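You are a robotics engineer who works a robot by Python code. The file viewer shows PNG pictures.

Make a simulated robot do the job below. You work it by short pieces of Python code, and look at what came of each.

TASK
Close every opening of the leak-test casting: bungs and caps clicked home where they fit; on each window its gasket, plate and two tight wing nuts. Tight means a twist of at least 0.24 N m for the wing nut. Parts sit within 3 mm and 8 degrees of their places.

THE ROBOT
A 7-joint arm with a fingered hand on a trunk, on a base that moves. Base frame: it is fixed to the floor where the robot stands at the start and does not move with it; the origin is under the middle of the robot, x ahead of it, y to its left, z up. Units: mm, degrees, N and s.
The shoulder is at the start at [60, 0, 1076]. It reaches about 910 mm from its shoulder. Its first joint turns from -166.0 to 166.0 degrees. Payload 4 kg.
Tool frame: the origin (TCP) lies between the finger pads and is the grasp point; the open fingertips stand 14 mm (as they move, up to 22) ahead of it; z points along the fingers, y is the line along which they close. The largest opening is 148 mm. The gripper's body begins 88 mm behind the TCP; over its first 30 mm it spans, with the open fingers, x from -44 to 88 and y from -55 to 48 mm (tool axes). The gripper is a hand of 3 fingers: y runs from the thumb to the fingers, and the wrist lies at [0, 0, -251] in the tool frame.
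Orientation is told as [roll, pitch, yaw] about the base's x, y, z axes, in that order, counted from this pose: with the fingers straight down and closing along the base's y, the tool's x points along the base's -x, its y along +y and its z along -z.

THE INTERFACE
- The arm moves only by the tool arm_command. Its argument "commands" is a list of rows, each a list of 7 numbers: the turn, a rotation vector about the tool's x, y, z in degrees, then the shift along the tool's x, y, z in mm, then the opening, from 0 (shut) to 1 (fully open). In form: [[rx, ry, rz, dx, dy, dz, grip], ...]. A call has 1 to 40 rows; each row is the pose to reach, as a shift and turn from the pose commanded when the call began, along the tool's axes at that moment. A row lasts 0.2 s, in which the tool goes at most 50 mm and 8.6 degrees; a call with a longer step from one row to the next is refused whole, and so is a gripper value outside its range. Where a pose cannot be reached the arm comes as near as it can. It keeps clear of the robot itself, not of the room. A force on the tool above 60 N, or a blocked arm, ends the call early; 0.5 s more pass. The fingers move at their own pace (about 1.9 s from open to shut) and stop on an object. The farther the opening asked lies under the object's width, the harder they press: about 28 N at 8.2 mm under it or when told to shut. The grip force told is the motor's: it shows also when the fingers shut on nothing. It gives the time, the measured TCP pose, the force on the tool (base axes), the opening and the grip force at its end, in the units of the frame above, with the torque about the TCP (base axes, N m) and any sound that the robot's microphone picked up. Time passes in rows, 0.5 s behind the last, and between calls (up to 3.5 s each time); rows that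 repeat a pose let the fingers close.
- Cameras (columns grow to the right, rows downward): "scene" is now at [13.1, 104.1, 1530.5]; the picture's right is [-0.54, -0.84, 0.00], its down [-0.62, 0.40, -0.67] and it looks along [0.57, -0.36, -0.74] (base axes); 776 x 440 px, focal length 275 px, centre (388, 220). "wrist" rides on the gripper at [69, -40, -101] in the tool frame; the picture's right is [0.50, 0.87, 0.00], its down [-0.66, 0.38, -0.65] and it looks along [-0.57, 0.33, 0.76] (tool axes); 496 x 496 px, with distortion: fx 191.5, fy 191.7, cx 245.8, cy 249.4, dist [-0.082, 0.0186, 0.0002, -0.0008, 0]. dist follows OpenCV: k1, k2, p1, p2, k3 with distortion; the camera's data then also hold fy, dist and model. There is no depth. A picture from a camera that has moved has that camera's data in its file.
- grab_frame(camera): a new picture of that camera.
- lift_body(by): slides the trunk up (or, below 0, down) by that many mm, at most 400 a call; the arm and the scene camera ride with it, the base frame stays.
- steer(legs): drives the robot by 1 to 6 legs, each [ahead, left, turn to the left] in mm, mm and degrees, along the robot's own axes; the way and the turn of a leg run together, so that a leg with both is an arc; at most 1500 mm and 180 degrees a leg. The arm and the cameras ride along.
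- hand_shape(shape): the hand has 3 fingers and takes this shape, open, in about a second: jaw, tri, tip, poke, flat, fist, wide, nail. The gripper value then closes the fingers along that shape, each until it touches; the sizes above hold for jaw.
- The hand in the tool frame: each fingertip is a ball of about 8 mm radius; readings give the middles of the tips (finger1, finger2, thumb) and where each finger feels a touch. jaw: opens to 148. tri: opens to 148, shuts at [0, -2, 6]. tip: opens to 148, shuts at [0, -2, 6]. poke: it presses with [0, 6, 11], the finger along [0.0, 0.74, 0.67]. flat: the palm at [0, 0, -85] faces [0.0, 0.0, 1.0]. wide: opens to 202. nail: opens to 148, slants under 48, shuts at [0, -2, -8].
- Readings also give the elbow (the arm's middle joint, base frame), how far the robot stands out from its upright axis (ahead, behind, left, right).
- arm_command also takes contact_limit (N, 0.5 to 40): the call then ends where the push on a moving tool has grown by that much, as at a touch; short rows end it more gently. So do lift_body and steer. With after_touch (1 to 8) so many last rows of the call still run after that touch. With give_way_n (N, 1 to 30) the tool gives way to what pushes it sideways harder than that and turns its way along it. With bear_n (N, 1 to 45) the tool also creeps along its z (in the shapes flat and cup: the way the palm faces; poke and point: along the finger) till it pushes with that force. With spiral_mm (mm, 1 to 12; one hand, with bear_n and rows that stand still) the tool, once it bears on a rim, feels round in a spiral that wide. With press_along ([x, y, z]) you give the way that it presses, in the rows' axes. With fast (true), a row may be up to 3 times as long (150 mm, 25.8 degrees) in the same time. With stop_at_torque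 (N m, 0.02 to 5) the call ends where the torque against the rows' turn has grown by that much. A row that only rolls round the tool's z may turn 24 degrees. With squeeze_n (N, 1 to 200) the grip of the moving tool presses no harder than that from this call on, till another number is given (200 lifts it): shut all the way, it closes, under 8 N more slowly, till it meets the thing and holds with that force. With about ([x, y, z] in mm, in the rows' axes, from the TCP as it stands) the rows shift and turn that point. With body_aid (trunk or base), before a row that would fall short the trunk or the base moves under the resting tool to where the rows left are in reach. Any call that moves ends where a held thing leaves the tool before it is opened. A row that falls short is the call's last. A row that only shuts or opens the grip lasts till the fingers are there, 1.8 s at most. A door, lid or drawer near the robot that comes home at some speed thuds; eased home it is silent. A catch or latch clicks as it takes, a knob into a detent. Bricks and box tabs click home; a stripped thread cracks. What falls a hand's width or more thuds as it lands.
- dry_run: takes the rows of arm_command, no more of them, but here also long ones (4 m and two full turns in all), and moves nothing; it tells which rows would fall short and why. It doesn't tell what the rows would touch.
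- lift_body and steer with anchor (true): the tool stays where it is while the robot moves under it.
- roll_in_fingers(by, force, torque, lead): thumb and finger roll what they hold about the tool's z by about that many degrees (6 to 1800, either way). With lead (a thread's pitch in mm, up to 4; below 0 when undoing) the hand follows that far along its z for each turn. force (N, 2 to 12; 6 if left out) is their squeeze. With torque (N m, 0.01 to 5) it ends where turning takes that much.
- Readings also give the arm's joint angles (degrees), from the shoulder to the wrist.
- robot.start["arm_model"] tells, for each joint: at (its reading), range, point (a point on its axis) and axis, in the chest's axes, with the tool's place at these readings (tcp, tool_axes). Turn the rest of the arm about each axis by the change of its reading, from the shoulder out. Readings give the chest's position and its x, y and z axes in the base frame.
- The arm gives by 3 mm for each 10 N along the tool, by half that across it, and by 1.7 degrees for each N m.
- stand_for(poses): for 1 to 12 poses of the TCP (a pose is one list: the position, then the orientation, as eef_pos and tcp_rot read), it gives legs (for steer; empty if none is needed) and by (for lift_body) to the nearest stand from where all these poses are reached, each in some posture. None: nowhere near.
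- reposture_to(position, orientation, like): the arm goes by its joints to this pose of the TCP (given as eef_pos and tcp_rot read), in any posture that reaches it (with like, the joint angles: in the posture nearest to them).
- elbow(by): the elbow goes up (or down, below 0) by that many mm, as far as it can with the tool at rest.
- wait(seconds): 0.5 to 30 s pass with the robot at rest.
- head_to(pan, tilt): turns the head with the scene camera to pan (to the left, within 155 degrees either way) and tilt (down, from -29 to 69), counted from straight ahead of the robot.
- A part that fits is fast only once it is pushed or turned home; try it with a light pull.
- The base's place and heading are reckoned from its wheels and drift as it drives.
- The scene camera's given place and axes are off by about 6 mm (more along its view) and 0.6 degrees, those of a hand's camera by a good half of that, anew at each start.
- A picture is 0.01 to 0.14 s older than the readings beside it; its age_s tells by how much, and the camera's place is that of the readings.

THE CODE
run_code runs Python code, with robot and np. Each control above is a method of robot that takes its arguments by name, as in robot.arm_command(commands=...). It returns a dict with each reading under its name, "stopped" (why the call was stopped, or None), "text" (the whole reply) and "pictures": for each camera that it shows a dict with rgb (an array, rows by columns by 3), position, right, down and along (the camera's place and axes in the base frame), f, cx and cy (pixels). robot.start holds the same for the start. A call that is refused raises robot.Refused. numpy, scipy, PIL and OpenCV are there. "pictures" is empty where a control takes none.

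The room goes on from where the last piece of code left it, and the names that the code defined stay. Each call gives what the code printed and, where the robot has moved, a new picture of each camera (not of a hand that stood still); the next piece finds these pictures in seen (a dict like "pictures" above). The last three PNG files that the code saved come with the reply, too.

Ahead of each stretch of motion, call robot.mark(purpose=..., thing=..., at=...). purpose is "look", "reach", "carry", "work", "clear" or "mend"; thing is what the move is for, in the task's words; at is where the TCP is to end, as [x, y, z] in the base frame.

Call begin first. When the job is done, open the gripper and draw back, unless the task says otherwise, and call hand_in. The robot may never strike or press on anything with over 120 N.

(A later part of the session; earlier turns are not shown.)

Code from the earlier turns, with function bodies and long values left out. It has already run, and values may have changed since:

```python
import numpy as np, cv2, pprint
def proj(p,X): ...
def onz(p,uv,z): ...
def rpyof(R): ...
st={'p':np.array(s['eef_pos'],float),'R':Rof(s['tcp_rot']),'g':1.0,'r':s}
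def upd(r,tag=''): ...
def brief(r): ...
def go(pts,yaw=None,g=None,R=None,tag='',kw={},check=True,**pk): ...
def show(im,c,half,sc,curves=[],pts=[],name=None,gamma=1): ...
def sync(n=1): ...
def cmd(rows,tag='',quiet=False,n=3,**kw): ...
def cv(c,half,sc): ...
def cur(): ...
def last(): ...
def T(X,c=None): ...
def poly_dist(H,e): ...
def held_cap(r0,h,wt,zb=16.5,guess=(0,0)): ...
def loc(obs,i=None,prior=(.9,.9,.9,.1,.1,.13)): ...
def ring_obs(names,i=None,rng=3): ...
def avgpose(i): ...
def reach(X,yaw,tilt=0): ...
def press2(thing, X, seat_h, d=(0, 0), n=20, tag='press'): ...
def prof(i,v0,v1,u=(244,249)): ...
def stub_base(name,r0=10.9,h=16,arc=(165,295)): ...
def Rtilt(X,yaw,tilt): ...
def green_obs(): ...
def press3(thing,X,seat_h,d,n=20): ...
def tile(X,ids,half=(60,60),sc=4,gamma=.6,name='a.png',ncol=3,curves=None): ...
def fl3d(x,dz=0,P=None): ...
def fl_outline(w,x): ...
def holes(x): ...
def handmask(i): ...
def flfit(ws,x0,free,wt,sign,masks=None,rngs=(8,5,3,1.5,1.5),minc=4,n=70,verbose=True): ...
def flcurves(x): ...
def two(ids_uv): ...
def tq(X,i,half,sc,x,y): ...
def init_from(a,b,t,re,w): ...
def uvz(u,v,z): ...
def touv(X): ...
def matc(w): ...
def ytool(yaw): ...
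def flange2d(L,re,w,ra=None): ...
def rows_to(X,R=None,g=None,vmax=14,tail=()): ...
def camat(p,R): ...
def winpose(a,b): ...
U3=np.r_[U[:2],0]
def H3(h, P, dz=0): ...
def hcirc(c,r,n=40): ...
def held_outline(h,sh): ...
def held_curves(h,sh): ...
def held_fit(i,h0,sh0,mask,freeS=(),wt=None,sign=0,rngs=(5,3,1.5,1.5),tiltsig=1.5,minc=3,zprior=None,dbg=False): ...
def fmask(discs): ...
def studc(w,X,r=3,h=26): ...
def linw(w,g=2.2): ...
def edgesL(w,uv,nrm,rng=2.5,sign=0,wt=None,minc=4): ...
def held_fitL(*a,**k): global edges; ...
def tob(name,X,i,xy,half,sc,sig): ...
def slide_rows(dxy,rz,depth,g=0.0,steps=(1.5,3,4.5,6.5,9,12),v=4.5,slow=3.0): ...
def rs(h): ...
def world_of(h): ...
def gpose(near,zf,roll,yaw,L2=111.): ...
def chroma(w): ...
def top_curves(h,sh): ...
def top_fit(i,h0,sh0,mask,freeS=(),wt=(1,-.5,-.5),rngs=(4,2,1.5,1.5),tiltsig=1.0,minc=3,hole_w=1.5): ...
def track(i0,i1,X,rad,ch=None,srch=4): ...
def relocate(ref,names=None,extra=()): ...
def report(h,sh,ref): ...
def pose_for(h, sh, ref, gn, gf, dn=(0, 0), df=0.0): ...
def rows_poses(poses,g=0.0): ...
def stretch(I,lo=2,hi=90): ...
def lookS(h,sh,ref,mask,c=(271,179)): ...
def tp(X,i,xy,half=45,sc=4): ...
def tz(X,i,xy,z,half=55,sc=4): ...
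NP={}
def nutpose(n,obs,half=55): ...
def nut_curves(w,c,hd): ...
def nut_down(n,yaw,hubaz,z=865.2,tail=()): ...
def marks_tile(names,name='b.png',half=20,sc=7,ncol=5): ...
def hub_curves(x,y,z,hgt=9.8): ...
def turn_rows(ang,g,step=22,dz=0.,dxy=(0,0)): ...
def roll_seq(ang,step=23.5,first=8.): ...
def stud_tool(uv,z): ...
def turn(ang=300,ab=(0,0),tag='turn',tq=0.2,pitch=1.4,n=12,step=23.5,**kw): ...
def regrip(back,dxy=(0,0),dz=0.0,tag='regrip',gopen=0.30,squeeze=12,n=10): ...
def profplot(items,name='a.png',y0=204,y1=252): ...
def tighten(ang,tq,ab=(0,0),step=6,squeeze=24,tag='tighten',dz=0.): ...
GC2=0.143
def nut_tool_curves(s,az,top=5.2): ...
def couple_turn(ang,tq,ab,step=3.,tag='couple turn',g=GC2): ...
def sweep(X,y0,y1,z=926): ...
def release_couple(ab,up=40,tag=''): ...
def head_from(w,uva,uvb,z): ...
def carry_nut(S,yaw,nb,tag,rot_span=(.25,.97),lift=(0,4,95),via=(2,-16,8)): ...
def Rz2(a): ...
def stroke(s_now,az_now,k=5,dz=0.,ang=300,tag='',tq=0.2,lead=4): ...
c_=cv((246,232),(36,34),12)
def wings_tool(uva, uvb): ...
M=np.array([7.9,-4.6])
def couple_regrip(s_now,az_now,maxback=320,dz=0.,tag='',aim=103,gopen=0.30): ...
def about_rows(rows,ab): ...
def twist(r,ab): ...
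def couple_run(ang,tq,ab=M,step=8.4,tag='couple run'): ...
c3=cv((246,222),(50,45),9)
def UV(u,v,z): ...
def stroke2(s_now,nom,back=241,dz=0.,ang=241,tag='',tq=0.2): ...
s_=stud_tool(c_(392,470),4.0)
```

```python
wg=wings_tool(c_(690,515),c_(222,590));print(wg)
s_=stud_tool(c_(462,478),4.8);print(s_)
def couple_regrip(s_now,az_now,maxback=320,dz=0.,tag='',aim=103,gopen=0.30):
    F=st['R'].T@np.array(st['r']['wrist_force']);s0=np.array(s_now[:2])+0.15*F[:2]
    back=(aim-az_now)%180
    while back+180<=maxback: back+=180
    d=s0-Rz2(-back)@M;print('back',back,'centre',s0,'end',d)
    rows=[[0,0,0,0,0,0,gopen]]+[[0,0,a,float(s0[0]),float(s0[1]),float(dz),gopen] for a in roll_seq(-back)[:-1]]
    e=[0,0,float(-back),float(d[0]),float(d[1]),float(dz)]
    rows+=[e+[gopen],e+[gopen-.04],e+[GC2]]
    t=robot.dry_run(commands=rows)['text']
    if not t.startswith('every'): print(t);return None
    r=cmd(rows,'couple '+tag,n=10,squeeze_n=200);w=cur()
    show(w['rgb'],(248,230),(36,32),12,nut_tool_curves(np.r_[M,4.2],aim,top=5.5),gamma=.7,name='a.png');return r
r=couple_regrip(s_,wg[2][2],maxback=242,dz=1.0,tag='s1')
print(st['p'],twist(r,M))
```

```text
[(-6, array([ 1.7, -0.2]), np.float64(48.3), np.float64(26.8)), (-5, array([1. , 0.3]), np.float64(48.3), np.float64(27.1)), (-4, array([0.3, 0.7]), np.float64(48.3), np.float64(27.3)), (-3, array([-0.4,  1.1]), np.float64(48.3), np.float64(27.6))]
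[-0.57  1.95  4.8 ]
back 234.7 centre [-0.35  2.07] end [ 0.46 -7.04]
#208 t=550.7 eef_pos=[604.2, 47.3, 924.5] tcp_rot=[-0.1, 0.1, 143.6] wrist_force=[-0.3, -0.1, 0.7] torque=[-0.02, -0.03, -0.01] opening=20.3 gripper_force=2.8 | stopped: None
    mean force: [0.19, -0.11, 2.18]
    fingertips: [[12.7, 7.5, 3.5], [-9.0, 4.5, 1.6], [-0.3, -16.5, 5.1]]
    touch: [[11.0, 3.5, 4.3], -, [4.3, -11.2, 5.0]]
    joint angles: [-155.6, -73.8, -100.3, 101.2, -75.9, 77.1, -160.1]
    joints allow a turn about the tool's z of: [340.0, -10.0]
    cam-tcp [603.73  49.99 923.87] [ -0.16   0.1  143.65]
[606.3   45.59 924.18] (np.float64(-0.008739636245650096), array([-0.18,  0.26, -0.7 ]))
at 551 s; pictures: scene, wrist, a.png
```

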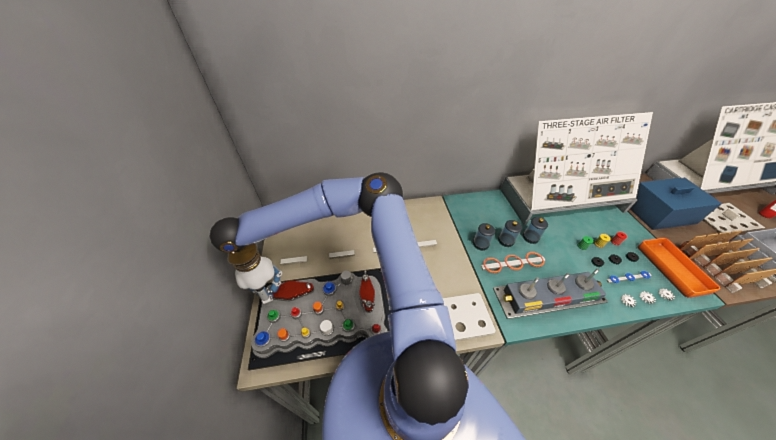

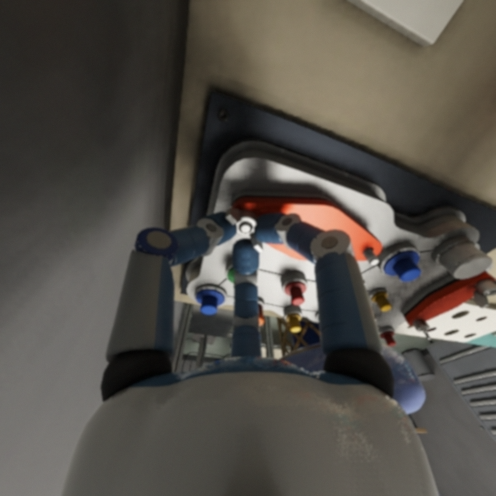

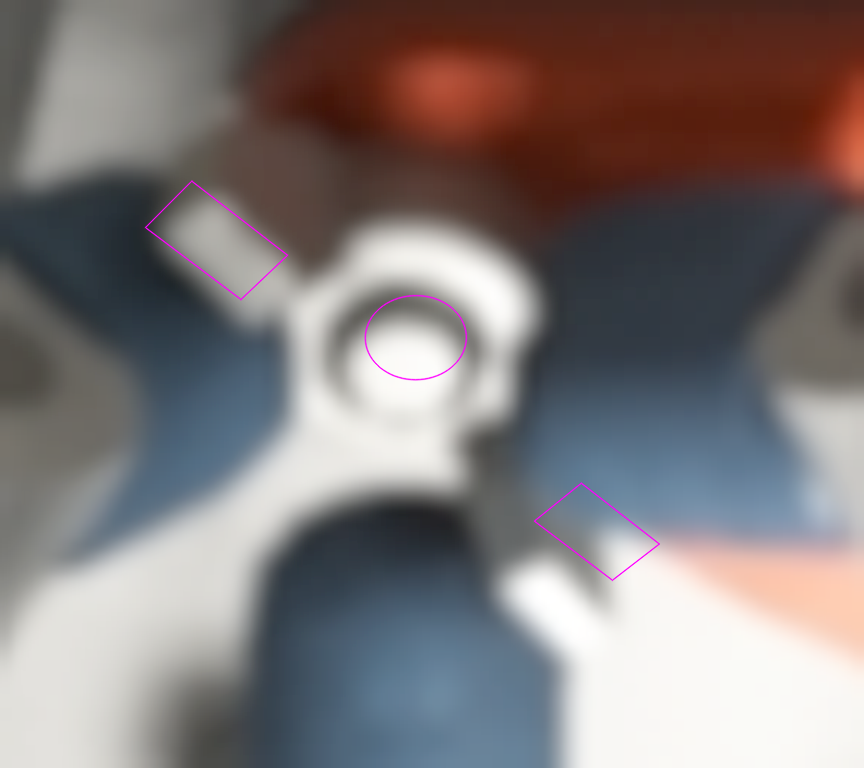

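```python
c2=cv((248,230),(36,32),12);print([stud_tool(c2(403,370),z) for z in (0.5,1.5,2.5)])
def couple_run(ang,tq,ab=M,step=8.4,tag='couple run',dz0=0.):
    n=int(ang/step);rows=[[0,0,float(step*k),0,0,float(1.25*step*k/360+dz0*min(1,k/2)),GC2] for k in range(1,n+1)]
    d=robot.dry_run(commands=about_rows(rows,ab))['text']
    if not d.startswith('every'): print(d);return
    R0=st['R'].copy();y0=rpyof(R0)[2]
    r=cmd(rows,tag,n=14,about=[float(ab[0]),float(ab[1]),0.],stop_at_torque=tq);w=cur()
    print('turned',(y0-rpyof(st['R'])[2])%360,'twist,F',twist(r,ab),st['p'])
    show(w['rgb'],(248,230),(36,32),12,nut_tool_curves(np.r_[ab,4.2],90,top=6),gamma=.7,name='a.png');return r
r=couple_run(228,0.22,ab=(8.0,-5.2),tag='couple run s1',dz0=-1.8)
```

```text
[array([ 7.83, -5.39,  0.5 ]), array([ 7.23, -5.04,  1.5 ]), array([ 6.63, -4.69,  2.5 ])]
#209 t=554.9 eef_pos=[617.3, 57.1, 927.9] tcp_rot=[0.0, 0.4, 34.8] wrist_force=[-0.1, -0.8, -0.6] torque=[-0.01, 0.0, 0.11] opening=19.9 gripper_force=2.9 | stopped: stopped in row 14: the torque grew by the amount asked; the commanded pose is now the measured one
    fingertips: [[18.1, 7.1, 6.4], [-10.2, 7.2, 4.0], [-0.4, -15.8, 5.0]]
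    touch: [[12.1, 8.3, 6.7], -, [3.1, -20.7, -2.4]]
    joint angles: [-160.8, -65.1, -110.4, 96.6, -65.6, 69.1, -56.7]
    joints allow a turn about the tool's z of: [230.0, -120.0]
    stopped in row 14: the torque grew by the amount asked; the commanded pose is now the measured one
    cam-tcp [618.08  58.3  926.41] [-0.01  0.32 34.64]
turned 108.90808051528441 twist,F (np.float64(0.10792052496530789), array([ 0.53, -0.6 ,  0.6 ])) [620.07  54.57 927.16]
at 555 s; pictures: scene, wrist, a.png
```

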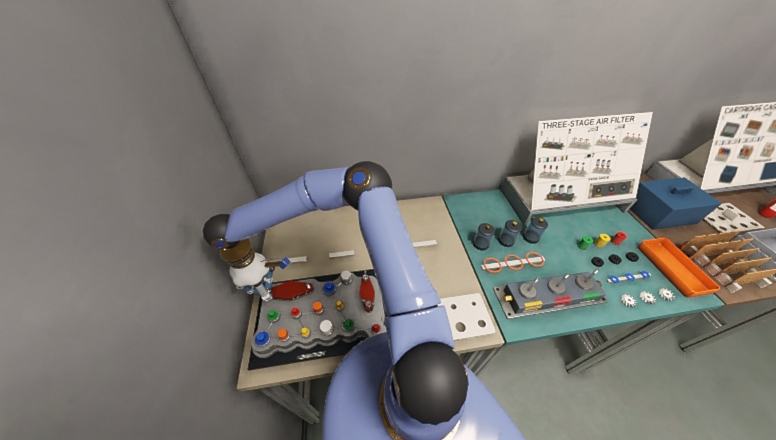

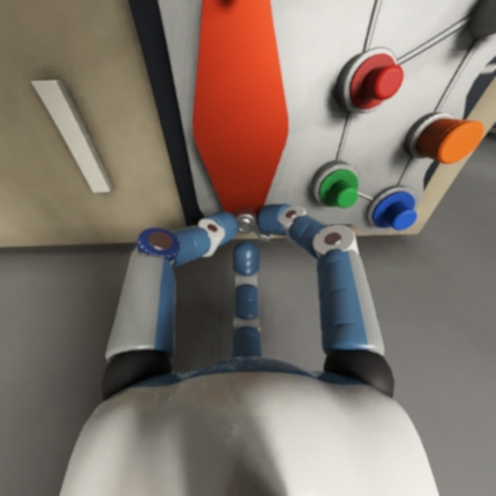

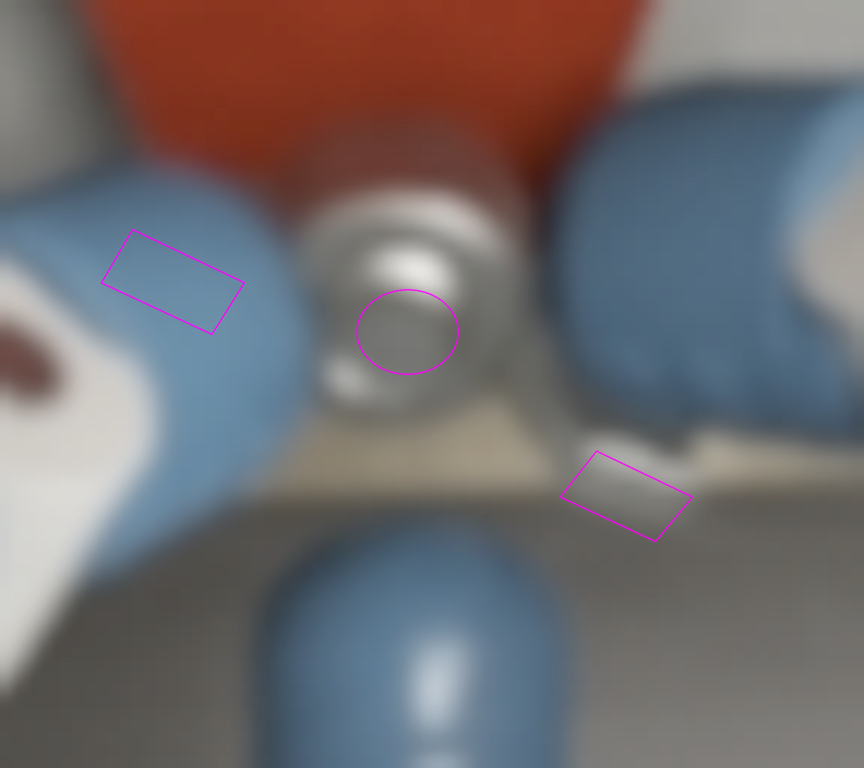

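```python
def hold_twist(ang,ab,tag,step=3.):
    n=int(np.ceil(ang/step));rows=[[0,0,float(ang*k/n),0,0,0.,GC2] for k in range(1,n+1)];rows+=[rows[-1]]*3
    r=cmd(rows,tag,n=14,about=[float(ab[0]),float(ab[1]),0.]);print('twist,F',twist(r,ab))
    w=cur();show(w['rgb'],(248,230),(36,32),12,[],gamma=.7,name='a.png');return r
r=hold_twist(15,(8.3,-5.3),'hold twist s1')
```

```text
#210 t=556.5 eef_pos=[621.8, 57.5, 927.1] tcp_rot=[0.0, 0.5, 20.0] wrist_force=[3.8, 3.9, 0.5] torque=[-0.04, 0.07, 0.3] opening=21.2 gripper_force=0.8 | stopped: None
    mean force: [4.87, 2.88, -0.09]
    fingertips: [[21.9, 5.8, 6.8], [-14.0, 9.4, 4.6], [-0.4, -15.8, 5.0]]
    touch: [[15.2, 7.8, 6.8], -, [2.5, -21.4, -0.4]]
    joint angles: [-161.4, -64.0, -112.0, 95.7, -63.8, 68.0, -43.5]
    joints allow a turn about the tool's z of: [210.0, -130.0]
    cam-tcp [621.55  57.74 927.15] [ 0.02  0.47 20.01]
twist,F (np.float64(0.29352917624016145), array([-4.9 ,  2.37, -0.54]))
at 557 s; pictures: scene, wrist, a.png
```

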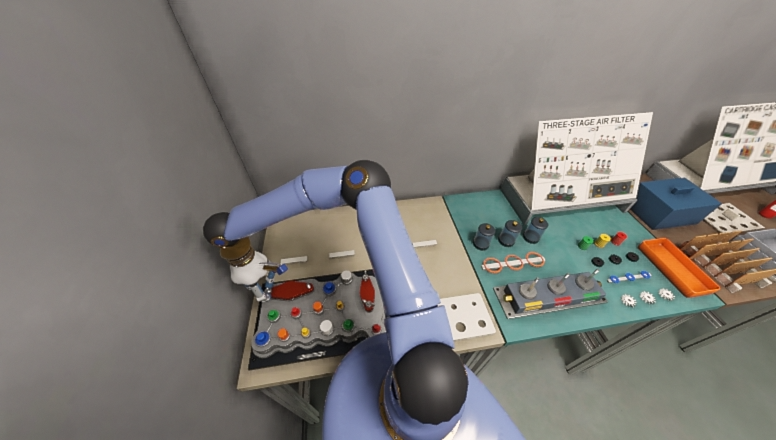

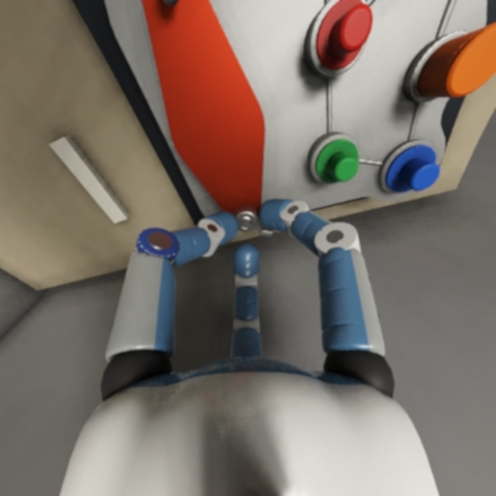

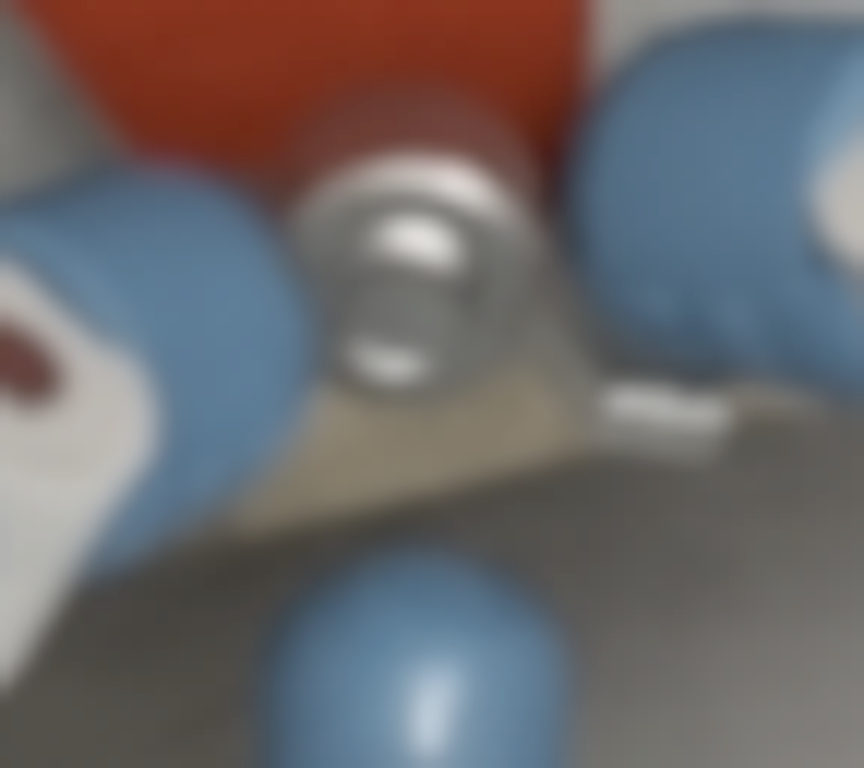

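```python
r=hold_twist(3.5,(8.8,-5.6),'hold twist s1 b',step=2.)
```

```text
#211 t=557.6 eef_pos=[622.3, 55.7, 927.0] tcp_rot=[-0.2, 0.3, 16.5] wrist_force=[4.6, 4.8, 1.3] torque=[-0.03, 0.12, 0.35] opening=21.3 gripper_force=1.3 | stopped: None
    mean force: [4.5, 3.91, 0.18]
    fingertips: [[21.9, 5.8, 6.8], [-14.0, 9.4, 4.6], [-0.4, -15.1, 3.8]]
    touch: [[16.4, 8.0, 7.7], -, [3.6, -21.2, -2.0]]
    joint angles: [-161.6, -63.5, -112.6, 95.8, -63.7, 67.6, -40.0]
    joints allow a turn about the tool's z of: [210.0, -130.0]
    cam-tcp [622.73  58.15 926.34] [-0.42  0.39 16.51]
twist,F (np.float64(0.3471198801601839), array([-5.77,  3.29, -1.34]))
at 558 s; pictures: scene, wrist, a.png
```

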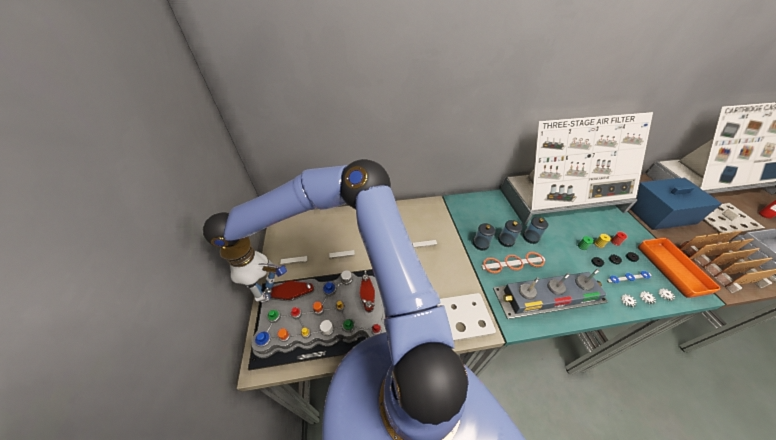

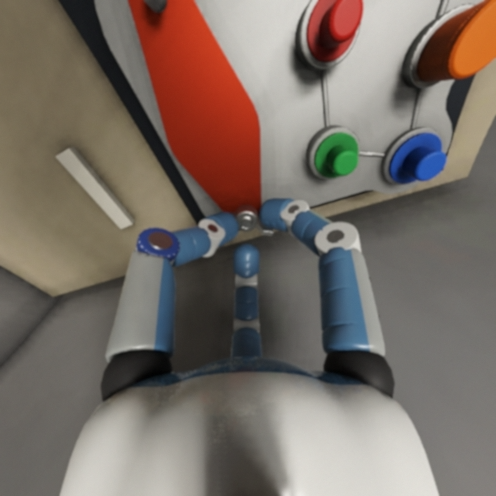

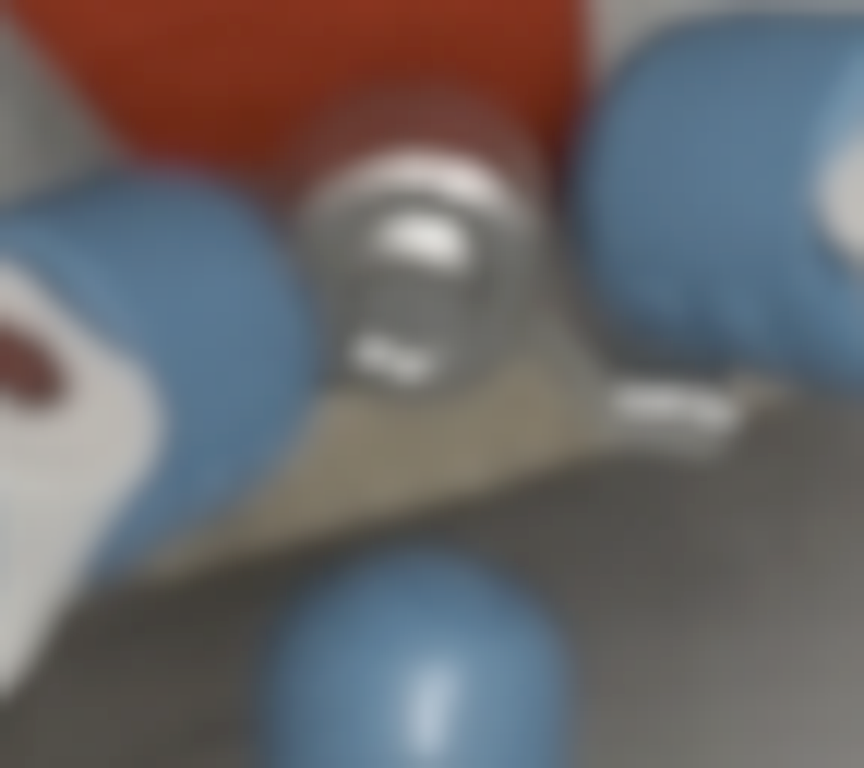

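```python
r=release_couple((8.8,-5.6),tag='s1');i1=last();w=cur()
show(w['rgb'],(246,170),(90,90),4,[],gamma=.7,name='b.png')
c,hd=NP['n2'];yaw=hd-120
robot.mark(purpose='reach',thing='wing nut',at=[float(c[0]),float(c[1]),865.2])
hov=np.r_[c[:2],894.]
r=go([st['p']+np.array([62,-185,4.]),hov+[-7,20,52],hov],yaw=yaw,g=0.27,tag='hover nut n2',kw=dict(n=20),vmax=42,wmax=8.4,blend=55,rot_span=(0.03,.85))
w=cur();print(st['p'],'nut in tool',T(c));uv=np.round(proj(w,c)[0]);cN=cv(uv,(40,40),11);print(uv)
show(w['rgb'],uv,(40,40),11,nut_curves(w,c,hd),gamma=.7,name='a.png')
```

```text
#212 t=559.4 eef_pos=[615.5, 57.2, 967.3] tcp_rot=[-0.1, -0.1, 42.0] wrist_force=[0.0, -0.3, -0.1] torque=[0.0, 0.03, 0.01] opening=38.7 gripper_force=0.1 | stopped: None
    fingertips: [[24.2, 14.3, 5.7], [-23.5, 13.9, 6.3], [-0.2, -27.2, 5.7]]
    joint angles: [-159.0, -62.6, -105.9, 96.4, -63.4, 73.0, -64.6]
    joints allow a turn about the tool's z of: [240.0, -110.0]
    cam-tcp [616.32  58.8  966.23] [-0.19  0.03 41.98]
#213 t=562.8 eef_pos=[766.4, -379.7, 893.5] tcp_rot=[0.4, 0.4, 35.9] wrist_force=[1.1, 0.9, 0.2] torque=[0.0, -0.01, -0.01] opening=39.0 gripper_force=0.1 | stopped: None
    fingertips: [[24.2, 14.3, 5.7], [-23.5, 13.9, 6.3], [-0.2, -27.2, 5.7]]
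    joint angles: [-140.4, -82.9, -112.1, 40.3, -68.4, 82.0, -128.4]
    joints allow a turn about the tool's z of: [300.0, -40.0]
    cam-tcp [ 766.44 -379.26  893.03] [ 0.26  0.46 35.88]
[ 766.53 -383.38  893.26] nut in tool [ 0.61  0.9  32.67]
[247. 215.]
at 563 s; pictures: scene, wrist, b.png, a.png
```

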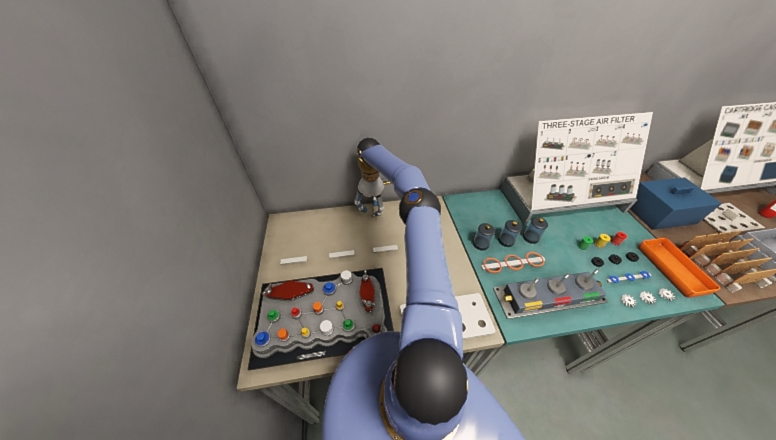

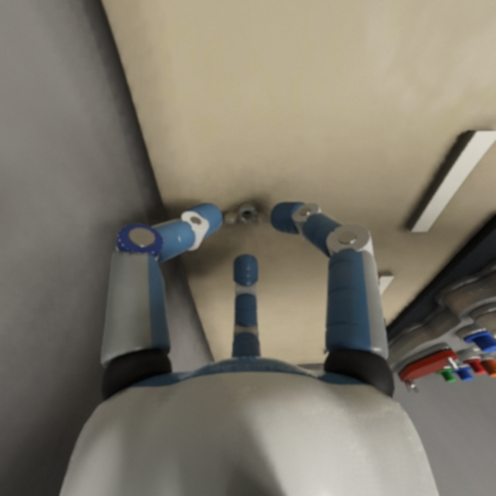

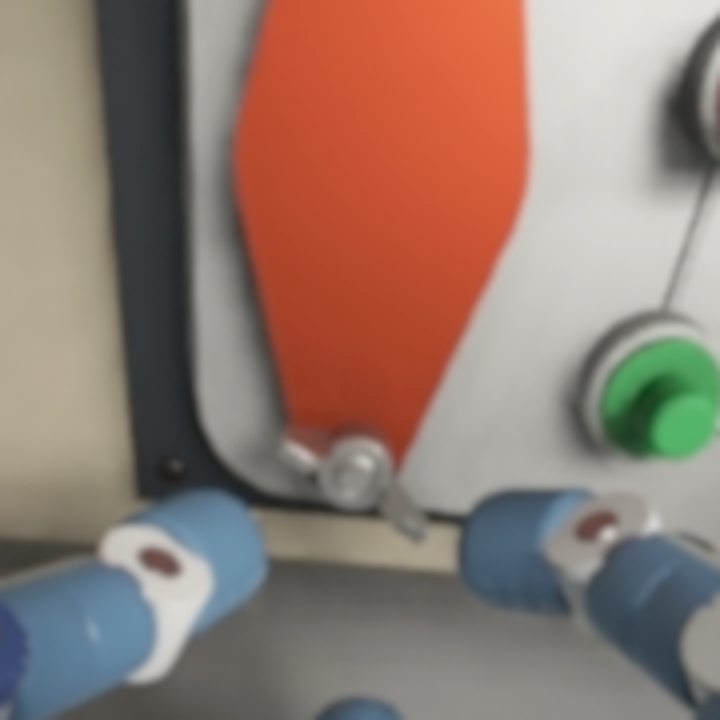

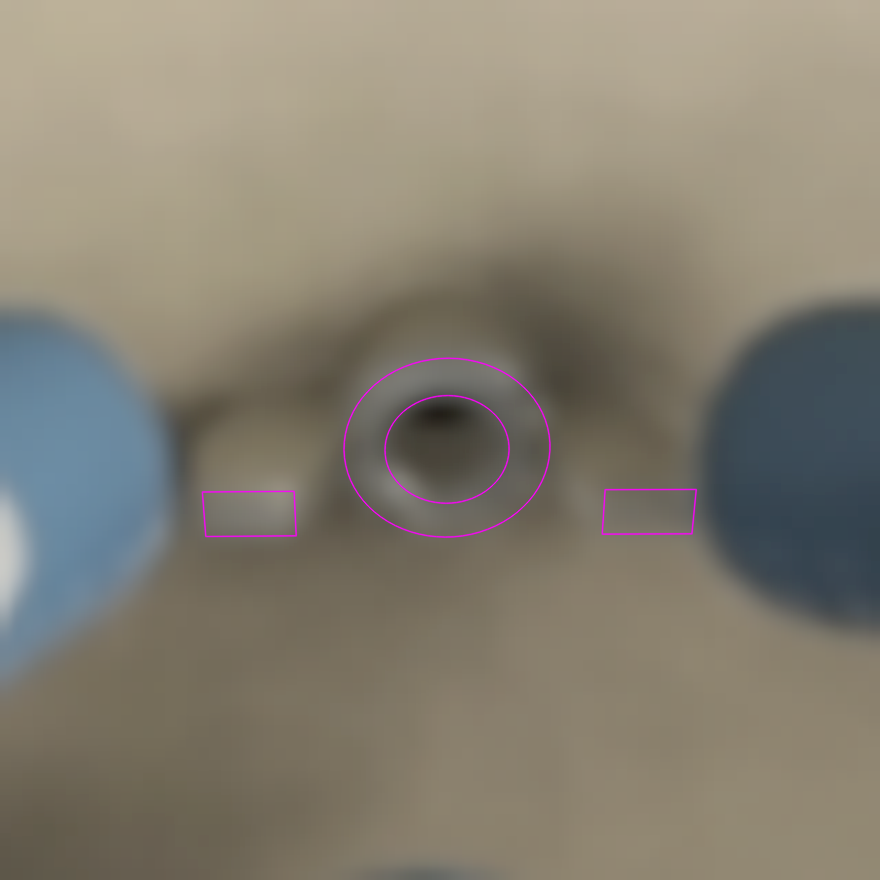

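```python
w=cur();cn=onz(w,cN(441,443),860.6);print(cn,NP['n2'][0])
print('table edge',[ (onz(w,np.array(uv,float),851.)-st['p'])@U3 for uv in [(108,10),(155,170)]])
NP['n2']=(cn,155.6)
r=nut_down('n2',35.6,150,z=865.4)
```

```text
[ 765.34 -383.71  860.6 ] [ 765.2  -382.99  860.6 ]
table edge [np.float64(67.81379177284298), np.float64(68.51338702501246)]
[ 0.33 -0.43 -0.01  2.08 -0.38 27.88  0.27]
#214 t=564.5 eef_pos=[764.6, -380.0, 864.5] tcp_rot=[-0.1, -0.3, 35.9] wrist_force=[-0.4, -0.4, 0.5] torque=[0.01, -0.01, 0.01] opening=38.9 gripper_force=0.0 | stopped: None
    fingertips: [[24.2, 14.3, 5.7], [-23.5, 13.9, 6.3], [-0.2, -27.2, 5.7]]
    touch: [[23.0, 14.3, 14.5], -, -]
    joint angles: [-139.6, -83.7, -116.1, 42.6, -65.9, 77.4, -128.0]
    joints allow a turn about the tool's z of: [300.0, -40.0]
    cam-tcp [ 764.5  -379.99  865.05] [-0.05 -0.16 35.83]
nut in tool [-0.64 -0.25  4.18]
at 565 s; pictures: scene, wrist, a.png
```

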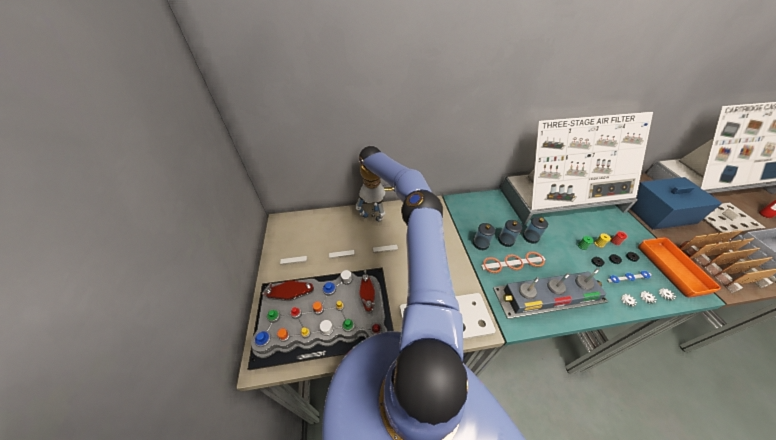

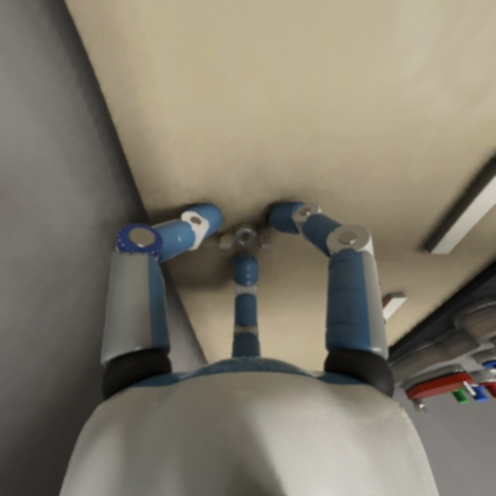

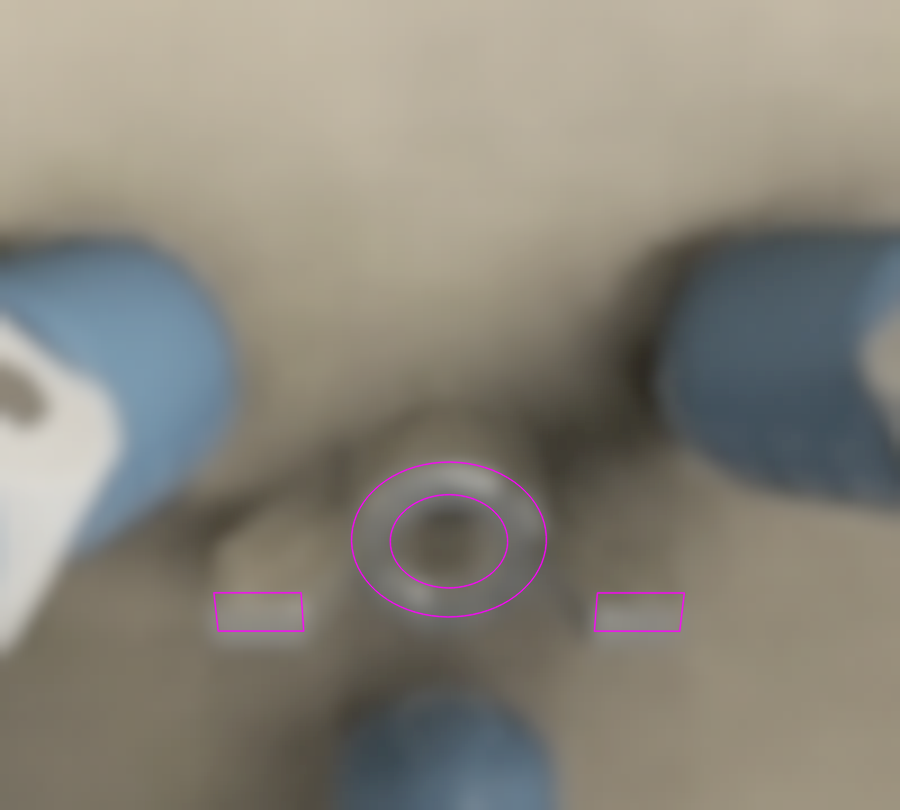

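```python
w=cur();s_=stud_tool(c3(447,546),3.9);print(s_)
d=s_[:2]-np.array([-1.1,.65]);dz=-0.4
rows=[[0,0,0,float(d[0]),float(d[1]),dz,g] for g in (0.22,0.13,0.0)]
r=cmd(rows,'grip nut n2',n=14,squeeze_n=10);w=cur()
show(w['rgb'],(246,228),(36,34),12,hub_curves(-1.1,.65,4.3),gamma=.55,name='a.png')
```

```text
[-0.87 -0.25  3.9 ]
#215 t=565.7 eef_pos=[764.5, -380.1, 865.3] tcp_rot=[-0.1, -0.3, 35.9] wrist_force=[-0.5, -0.1, -0.2] torque=[-0.02, 0.0, -0.01] opening=23.1 gripper_force=0.1 | stopped: None
    mean force: [-0.16, -0.16, -0.02]
    fingertips: [[19.6, 10.5, 6.9], [-20.3, 11.2, 5.2], [-0.3, -15.8, 6.1]]
    joint angles: [-139.8, -83.8, -116.1, 42.2, -65.9, 77.6, -128.2]
    joints allow a turn about the tool's z of: [300.0, -40.0]
    cam-tcp [ 763.83 -380.2   864.1 ] [ 0.07 -0.13 35.91]
at 567 s; pictures: scene, wrist, a.png
```

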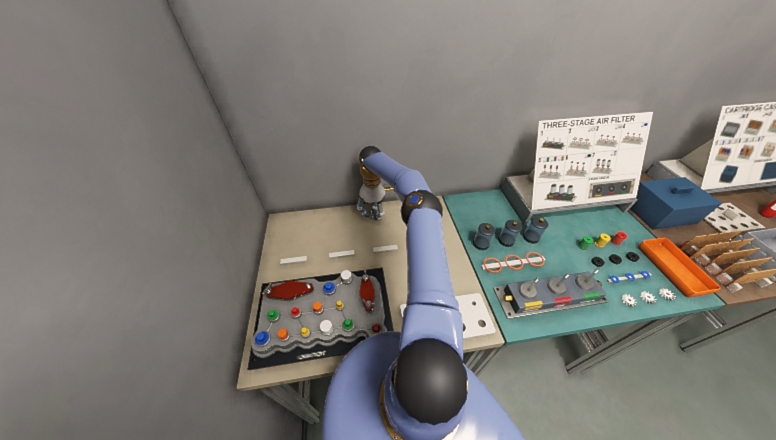

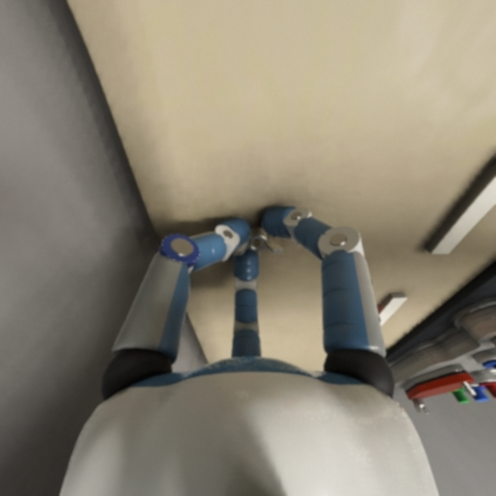

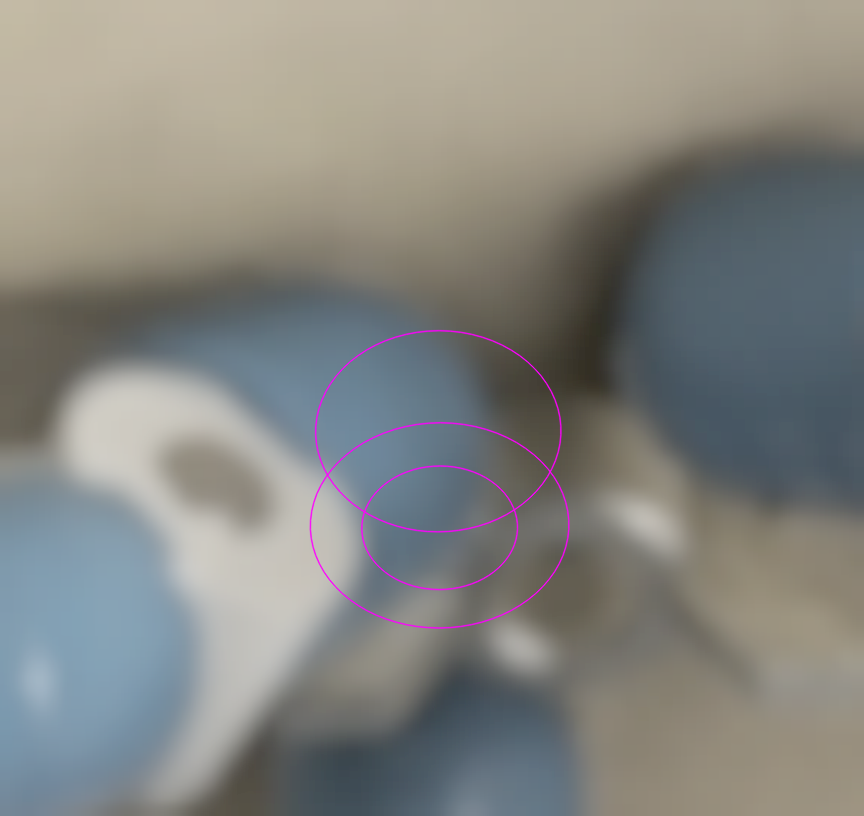

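```python
r=robot.wait(seconds=0.5);upd(r,'wait');sync(16);brief(r);w=cur()
show(w['rgb'],(250,234),(45,36),10,[],gamma=.55,name='a.png')
```

```text
#216 t=567.0 eef_pos=[764.5, -379.8, 865.6] tcp_rot=[-0.1, -0.3, 35.9] wrist_force=[0.6, 1.1, 0.5] torque=[0.05, 0.03, 0.02] opening=4.8 gripper_force=3.1 | stopped: None
    mean force: [0.07, 0.39, -0.1]
    fingertips: [[13.6, 8.0, 6.6], [-14.2, 8.6, 6.6], [0.2, -3.8, 6.5]]
    touch: [[8.8, 9.9, 5.7], [-9.6, 9.1, 10.9], [-3.2, 1.0, 5.7]]
    joint angles: [-139.8, -83.7, -116.1, 42.2, -65.9, 77.6, -128.2]
at 567 s; pictures: scene, wrist, a.png
```

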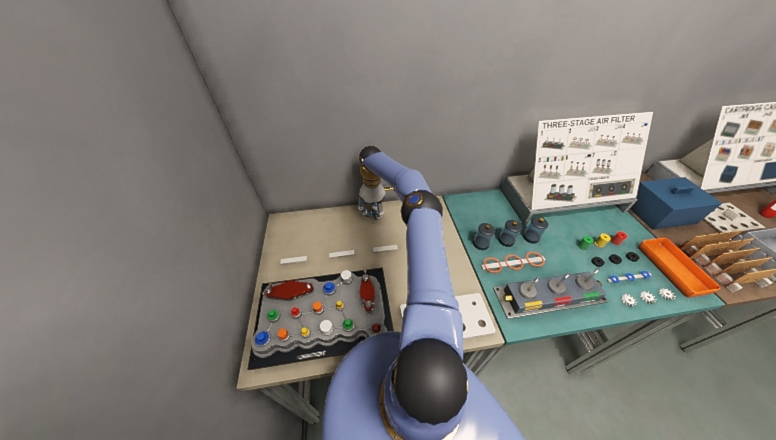

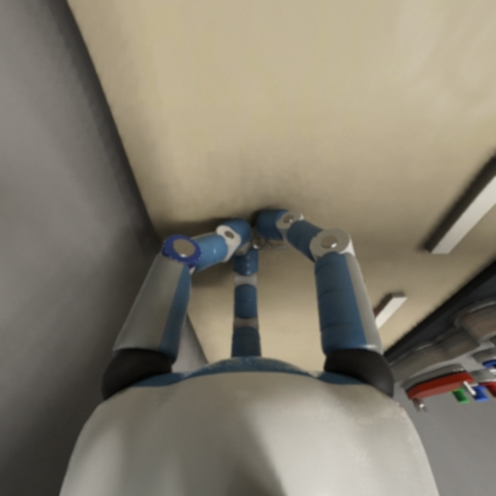

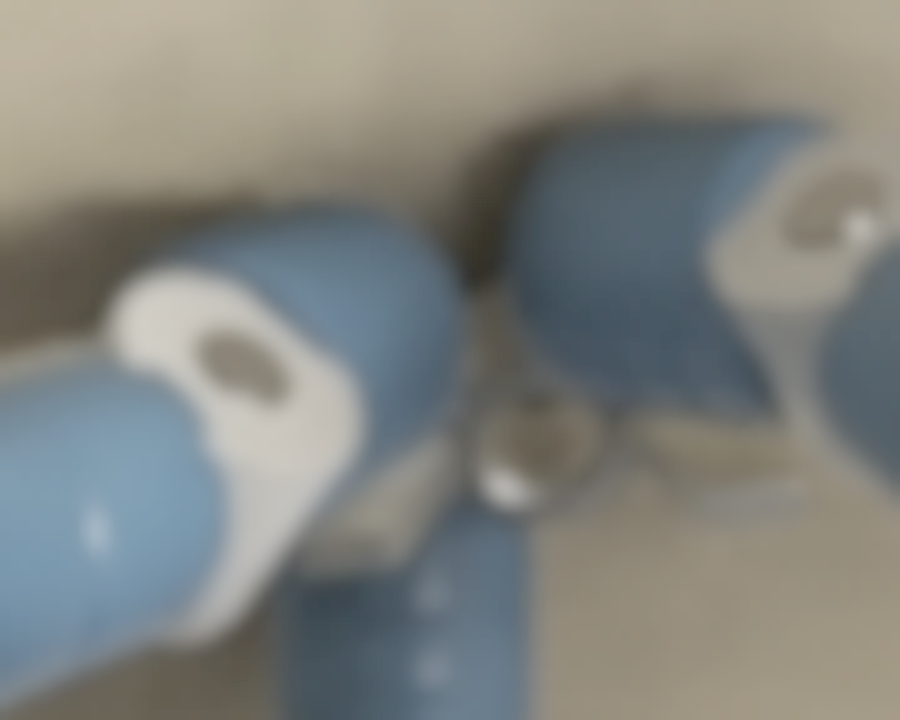

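```python
c4=cv((250,234),(45,36),10);s_=stud_tool(c4(540,447),4.3);wg=wings_tool(c4(750,500),c4(345,545));print(s_,wg)
az=wg[1][2];rz=az-60
d=s_[:2]-Rz2(rz)@np.array([-1.1,.65])
robot.mark(purpose='mend',thing='wing nut',at=[float(x) for x in st['p']+st['R']@np.r_[d,-1.2]])
rows=[[0,0,0,0,0,-0.6,0.2],[0,0,0,0,0,-1.2,0.27],[0,0,float(rz/2),float(d[0]/2),float(d[1]/2),-1.2,0.27],[0,0,float(rz),float(d[0]),float(d[1]),-1.2,0.27]]
r=cmd(rows,'recentre n2',n=14);w=cur();print(st['p'])
show(w['rgb'],(246,222),(50,45),9,hub_curves(-1.1,.65,5.2)[:2]+nut_tool_curves(np.array([-1.1,.65,5.2]),60,top=9.3)[1:],gamma=.6,name='a.png')
```

```text
[-0.26 10.8   4.3 ] [(-6, array([1. , 9.8]), np.float64(51.7), np.float64(28.3)), (-5, array([ 0.3, 10.3]), np.float64(51.7), np.float64(28.5)), (-4, array([-0.4, 10.8]), np.float64(51.7), np.float64(28.8)), (-3, array([-1.1, 11.4]), np.float64(51.7), np.float64(29.1))]
#217 t=569.2 eef_pos=[757.6, -375.0, 868.4] tcp_rot=[-0.3, -0.1, 44.4] wrist_force=[0.3, 0.3, -0.5] torque=[0.0, 0.01, -0.01] opening=39.5 gripper_force=0.0 | stopped: None
    fingertips: [[24.0, 14.4, 5.1], [-24.1, 14.2, 6.2], [0.1, -28.3, 5.6]]
    joint angles: [-137.5, -82.4, -115.5, 48.1, -66.9, 76.5, -133.4]
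    joints allow a turn about the tool's z of: [310.0, -40.0]
    cam-tcp [ 757.95 -372.5   866.58] [-0.27 -0.06 44.45]
[ 757.92 -377.6   867.49]
at 569 s; pictures: scene, wrist, a.png
```

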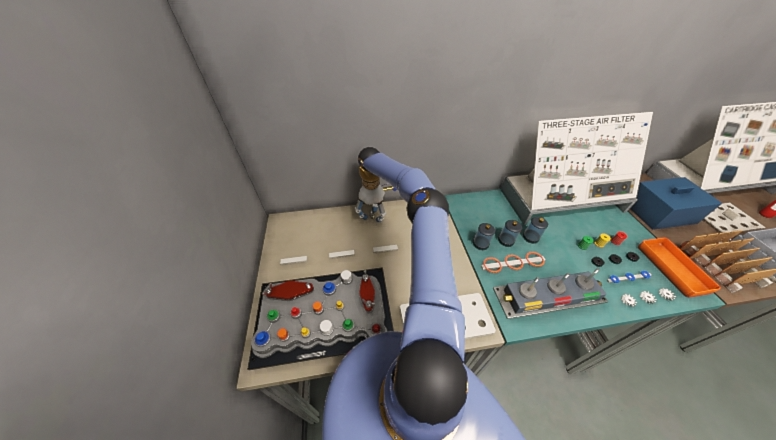

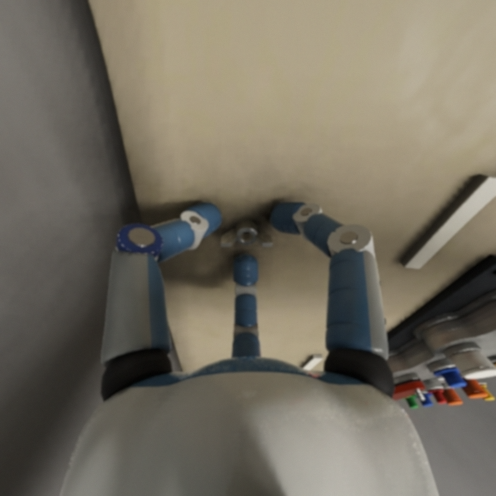

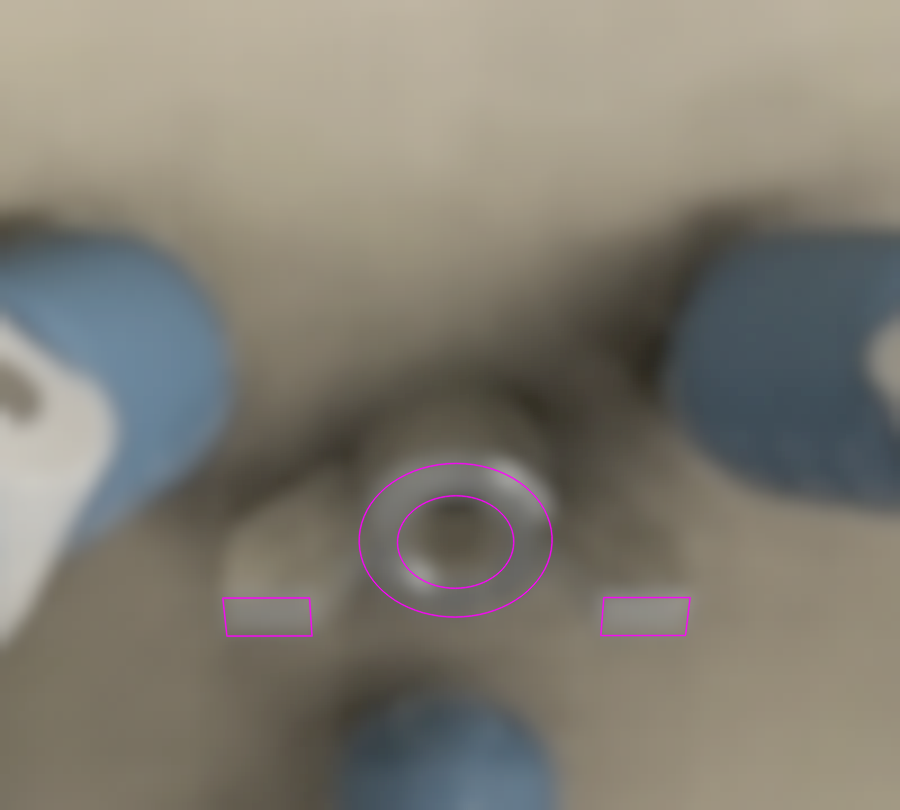

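```python
robot.mark(purpose='reach',thing='wing nut',at=[float(x) for x in st['p']+[0,0,-0.6]])
rows=[[0,0,0,0,0,0.6,g] for g in (0.22,0.13,0.0)]
r=cmd(rows,'grip nut n2 b',n=14,squeeze_n=10);w=cur()
show(w['rgb'],(246,228),(36,34),12,hub_curves(-1.1,.65,4.8),gamma=.55,name='a.png')
```

```text
#218 t=571.1 eef_pos=[757.6, -375.1, 868.4] tcp_rot=[-0.1, -0.1, 44.4] wrist_force=[-0.6, -0.4, 2.5] torque=[0.0, 0.0, 0.0] opening=17.5 gripper_force=0.7 | stopped: None
    mean force: [-0.09, -0.03, 0.56]
    fingertips: [[12.0, 7.0, 6.1], [-15.5, 8.7, 6.5], [-0.3, -17.9, 5.9]]
    touch: [[4.6, 4.8, 6.1], -, -]
    joint angles: [-137.5, -82.5, -115.5, 47.9, -66.9, 76.6, -133.5]
    joints allow a turn about the tool's z of: [310.0, -40.0]
    cam-tcp [ 758.02 -372.69  866.37] [-0.19 -0.09 44.35]
at 571 s; pictures: scene, wrist, a.png
```

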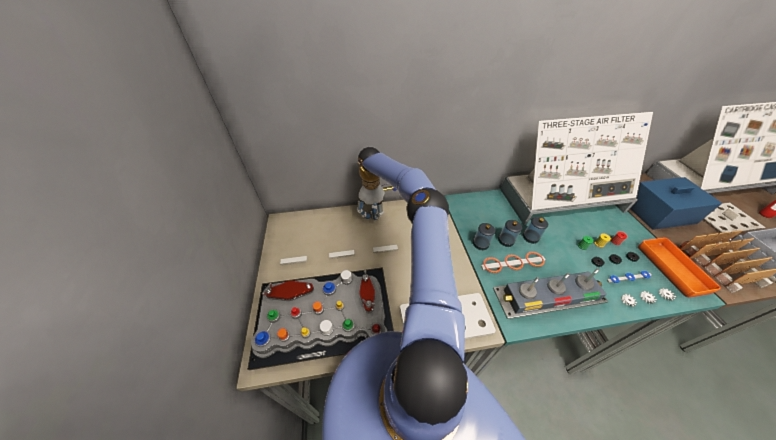

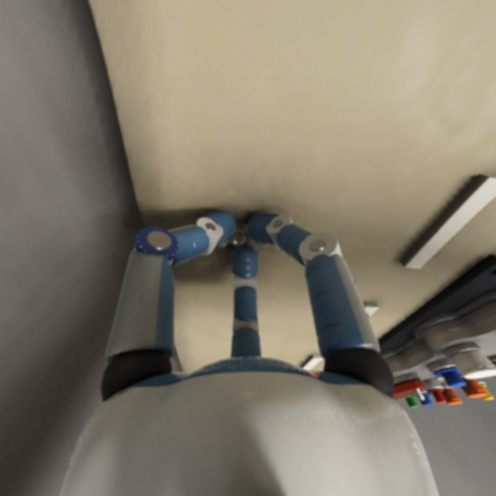

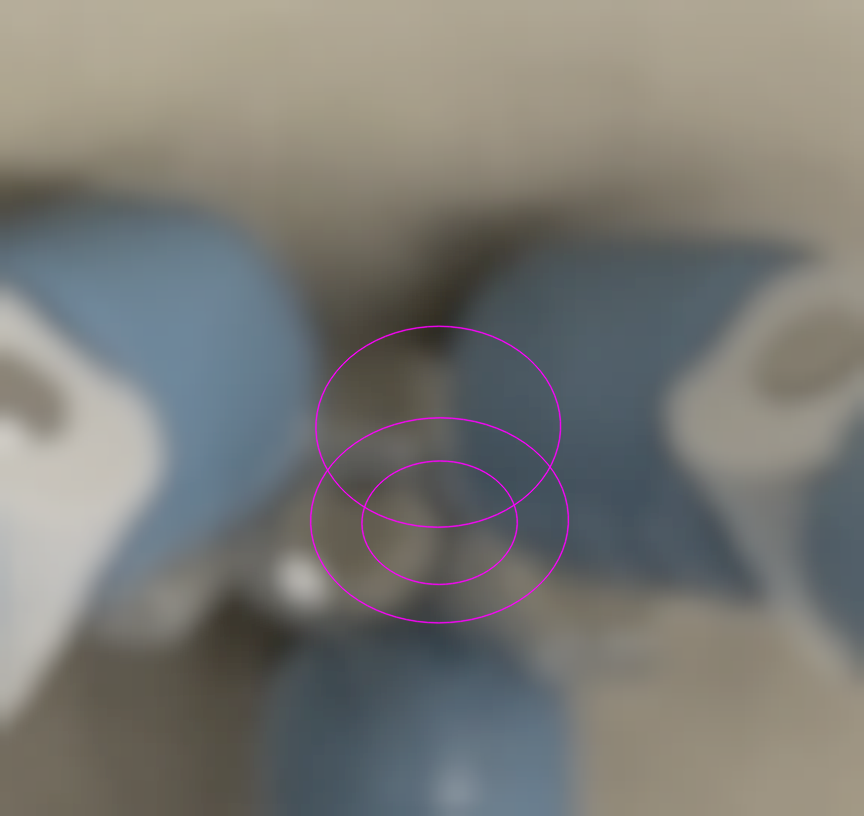

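```python
rows=[[0,0,0,0,0,-0.8,0.0]]*5
r=cmd(rows,'grip nut n2 c',n=16,squeeze_n=10);w=cur()
show(w['rgb'],(246,228),(36,34),12,[],gamma=.55,name='a.png')
```

```text
#219 t=572.6 eef_pos=[758.9, -373.1, 868.8] tcp_rot=[-0.1, -0.1, 44.4] wrist_force=[0.3, 0.5, -0.1] torque=[0.03, -0.02, 0.01] opening=15.3 gripper_force=7.0 | stopped: None
    mean force: [0.31, 0.0, 0.4]
    fingertips: [[7.0, 4.2, 3.5], [-13.2, 8.6, 5.2], [0.1, -15.0, 5.1]]
    touch: [[1.9, 3.7, 4.5], [-9.7, 3.0, 6.7], [-2.8, -9.7, 5.8]]
    joint angles: [-137.7, -82.4, -115.4, 47.8, -66.8, 76.7, -133.4]
    joints allow a turn about the tool's z of: [310.0, -40.0]
    cam-tcp [ 758.72 -372.82  867.68] [-0.22 -0.02 44.31]
at 573 s; pictures: scene, wrist, a.png
```

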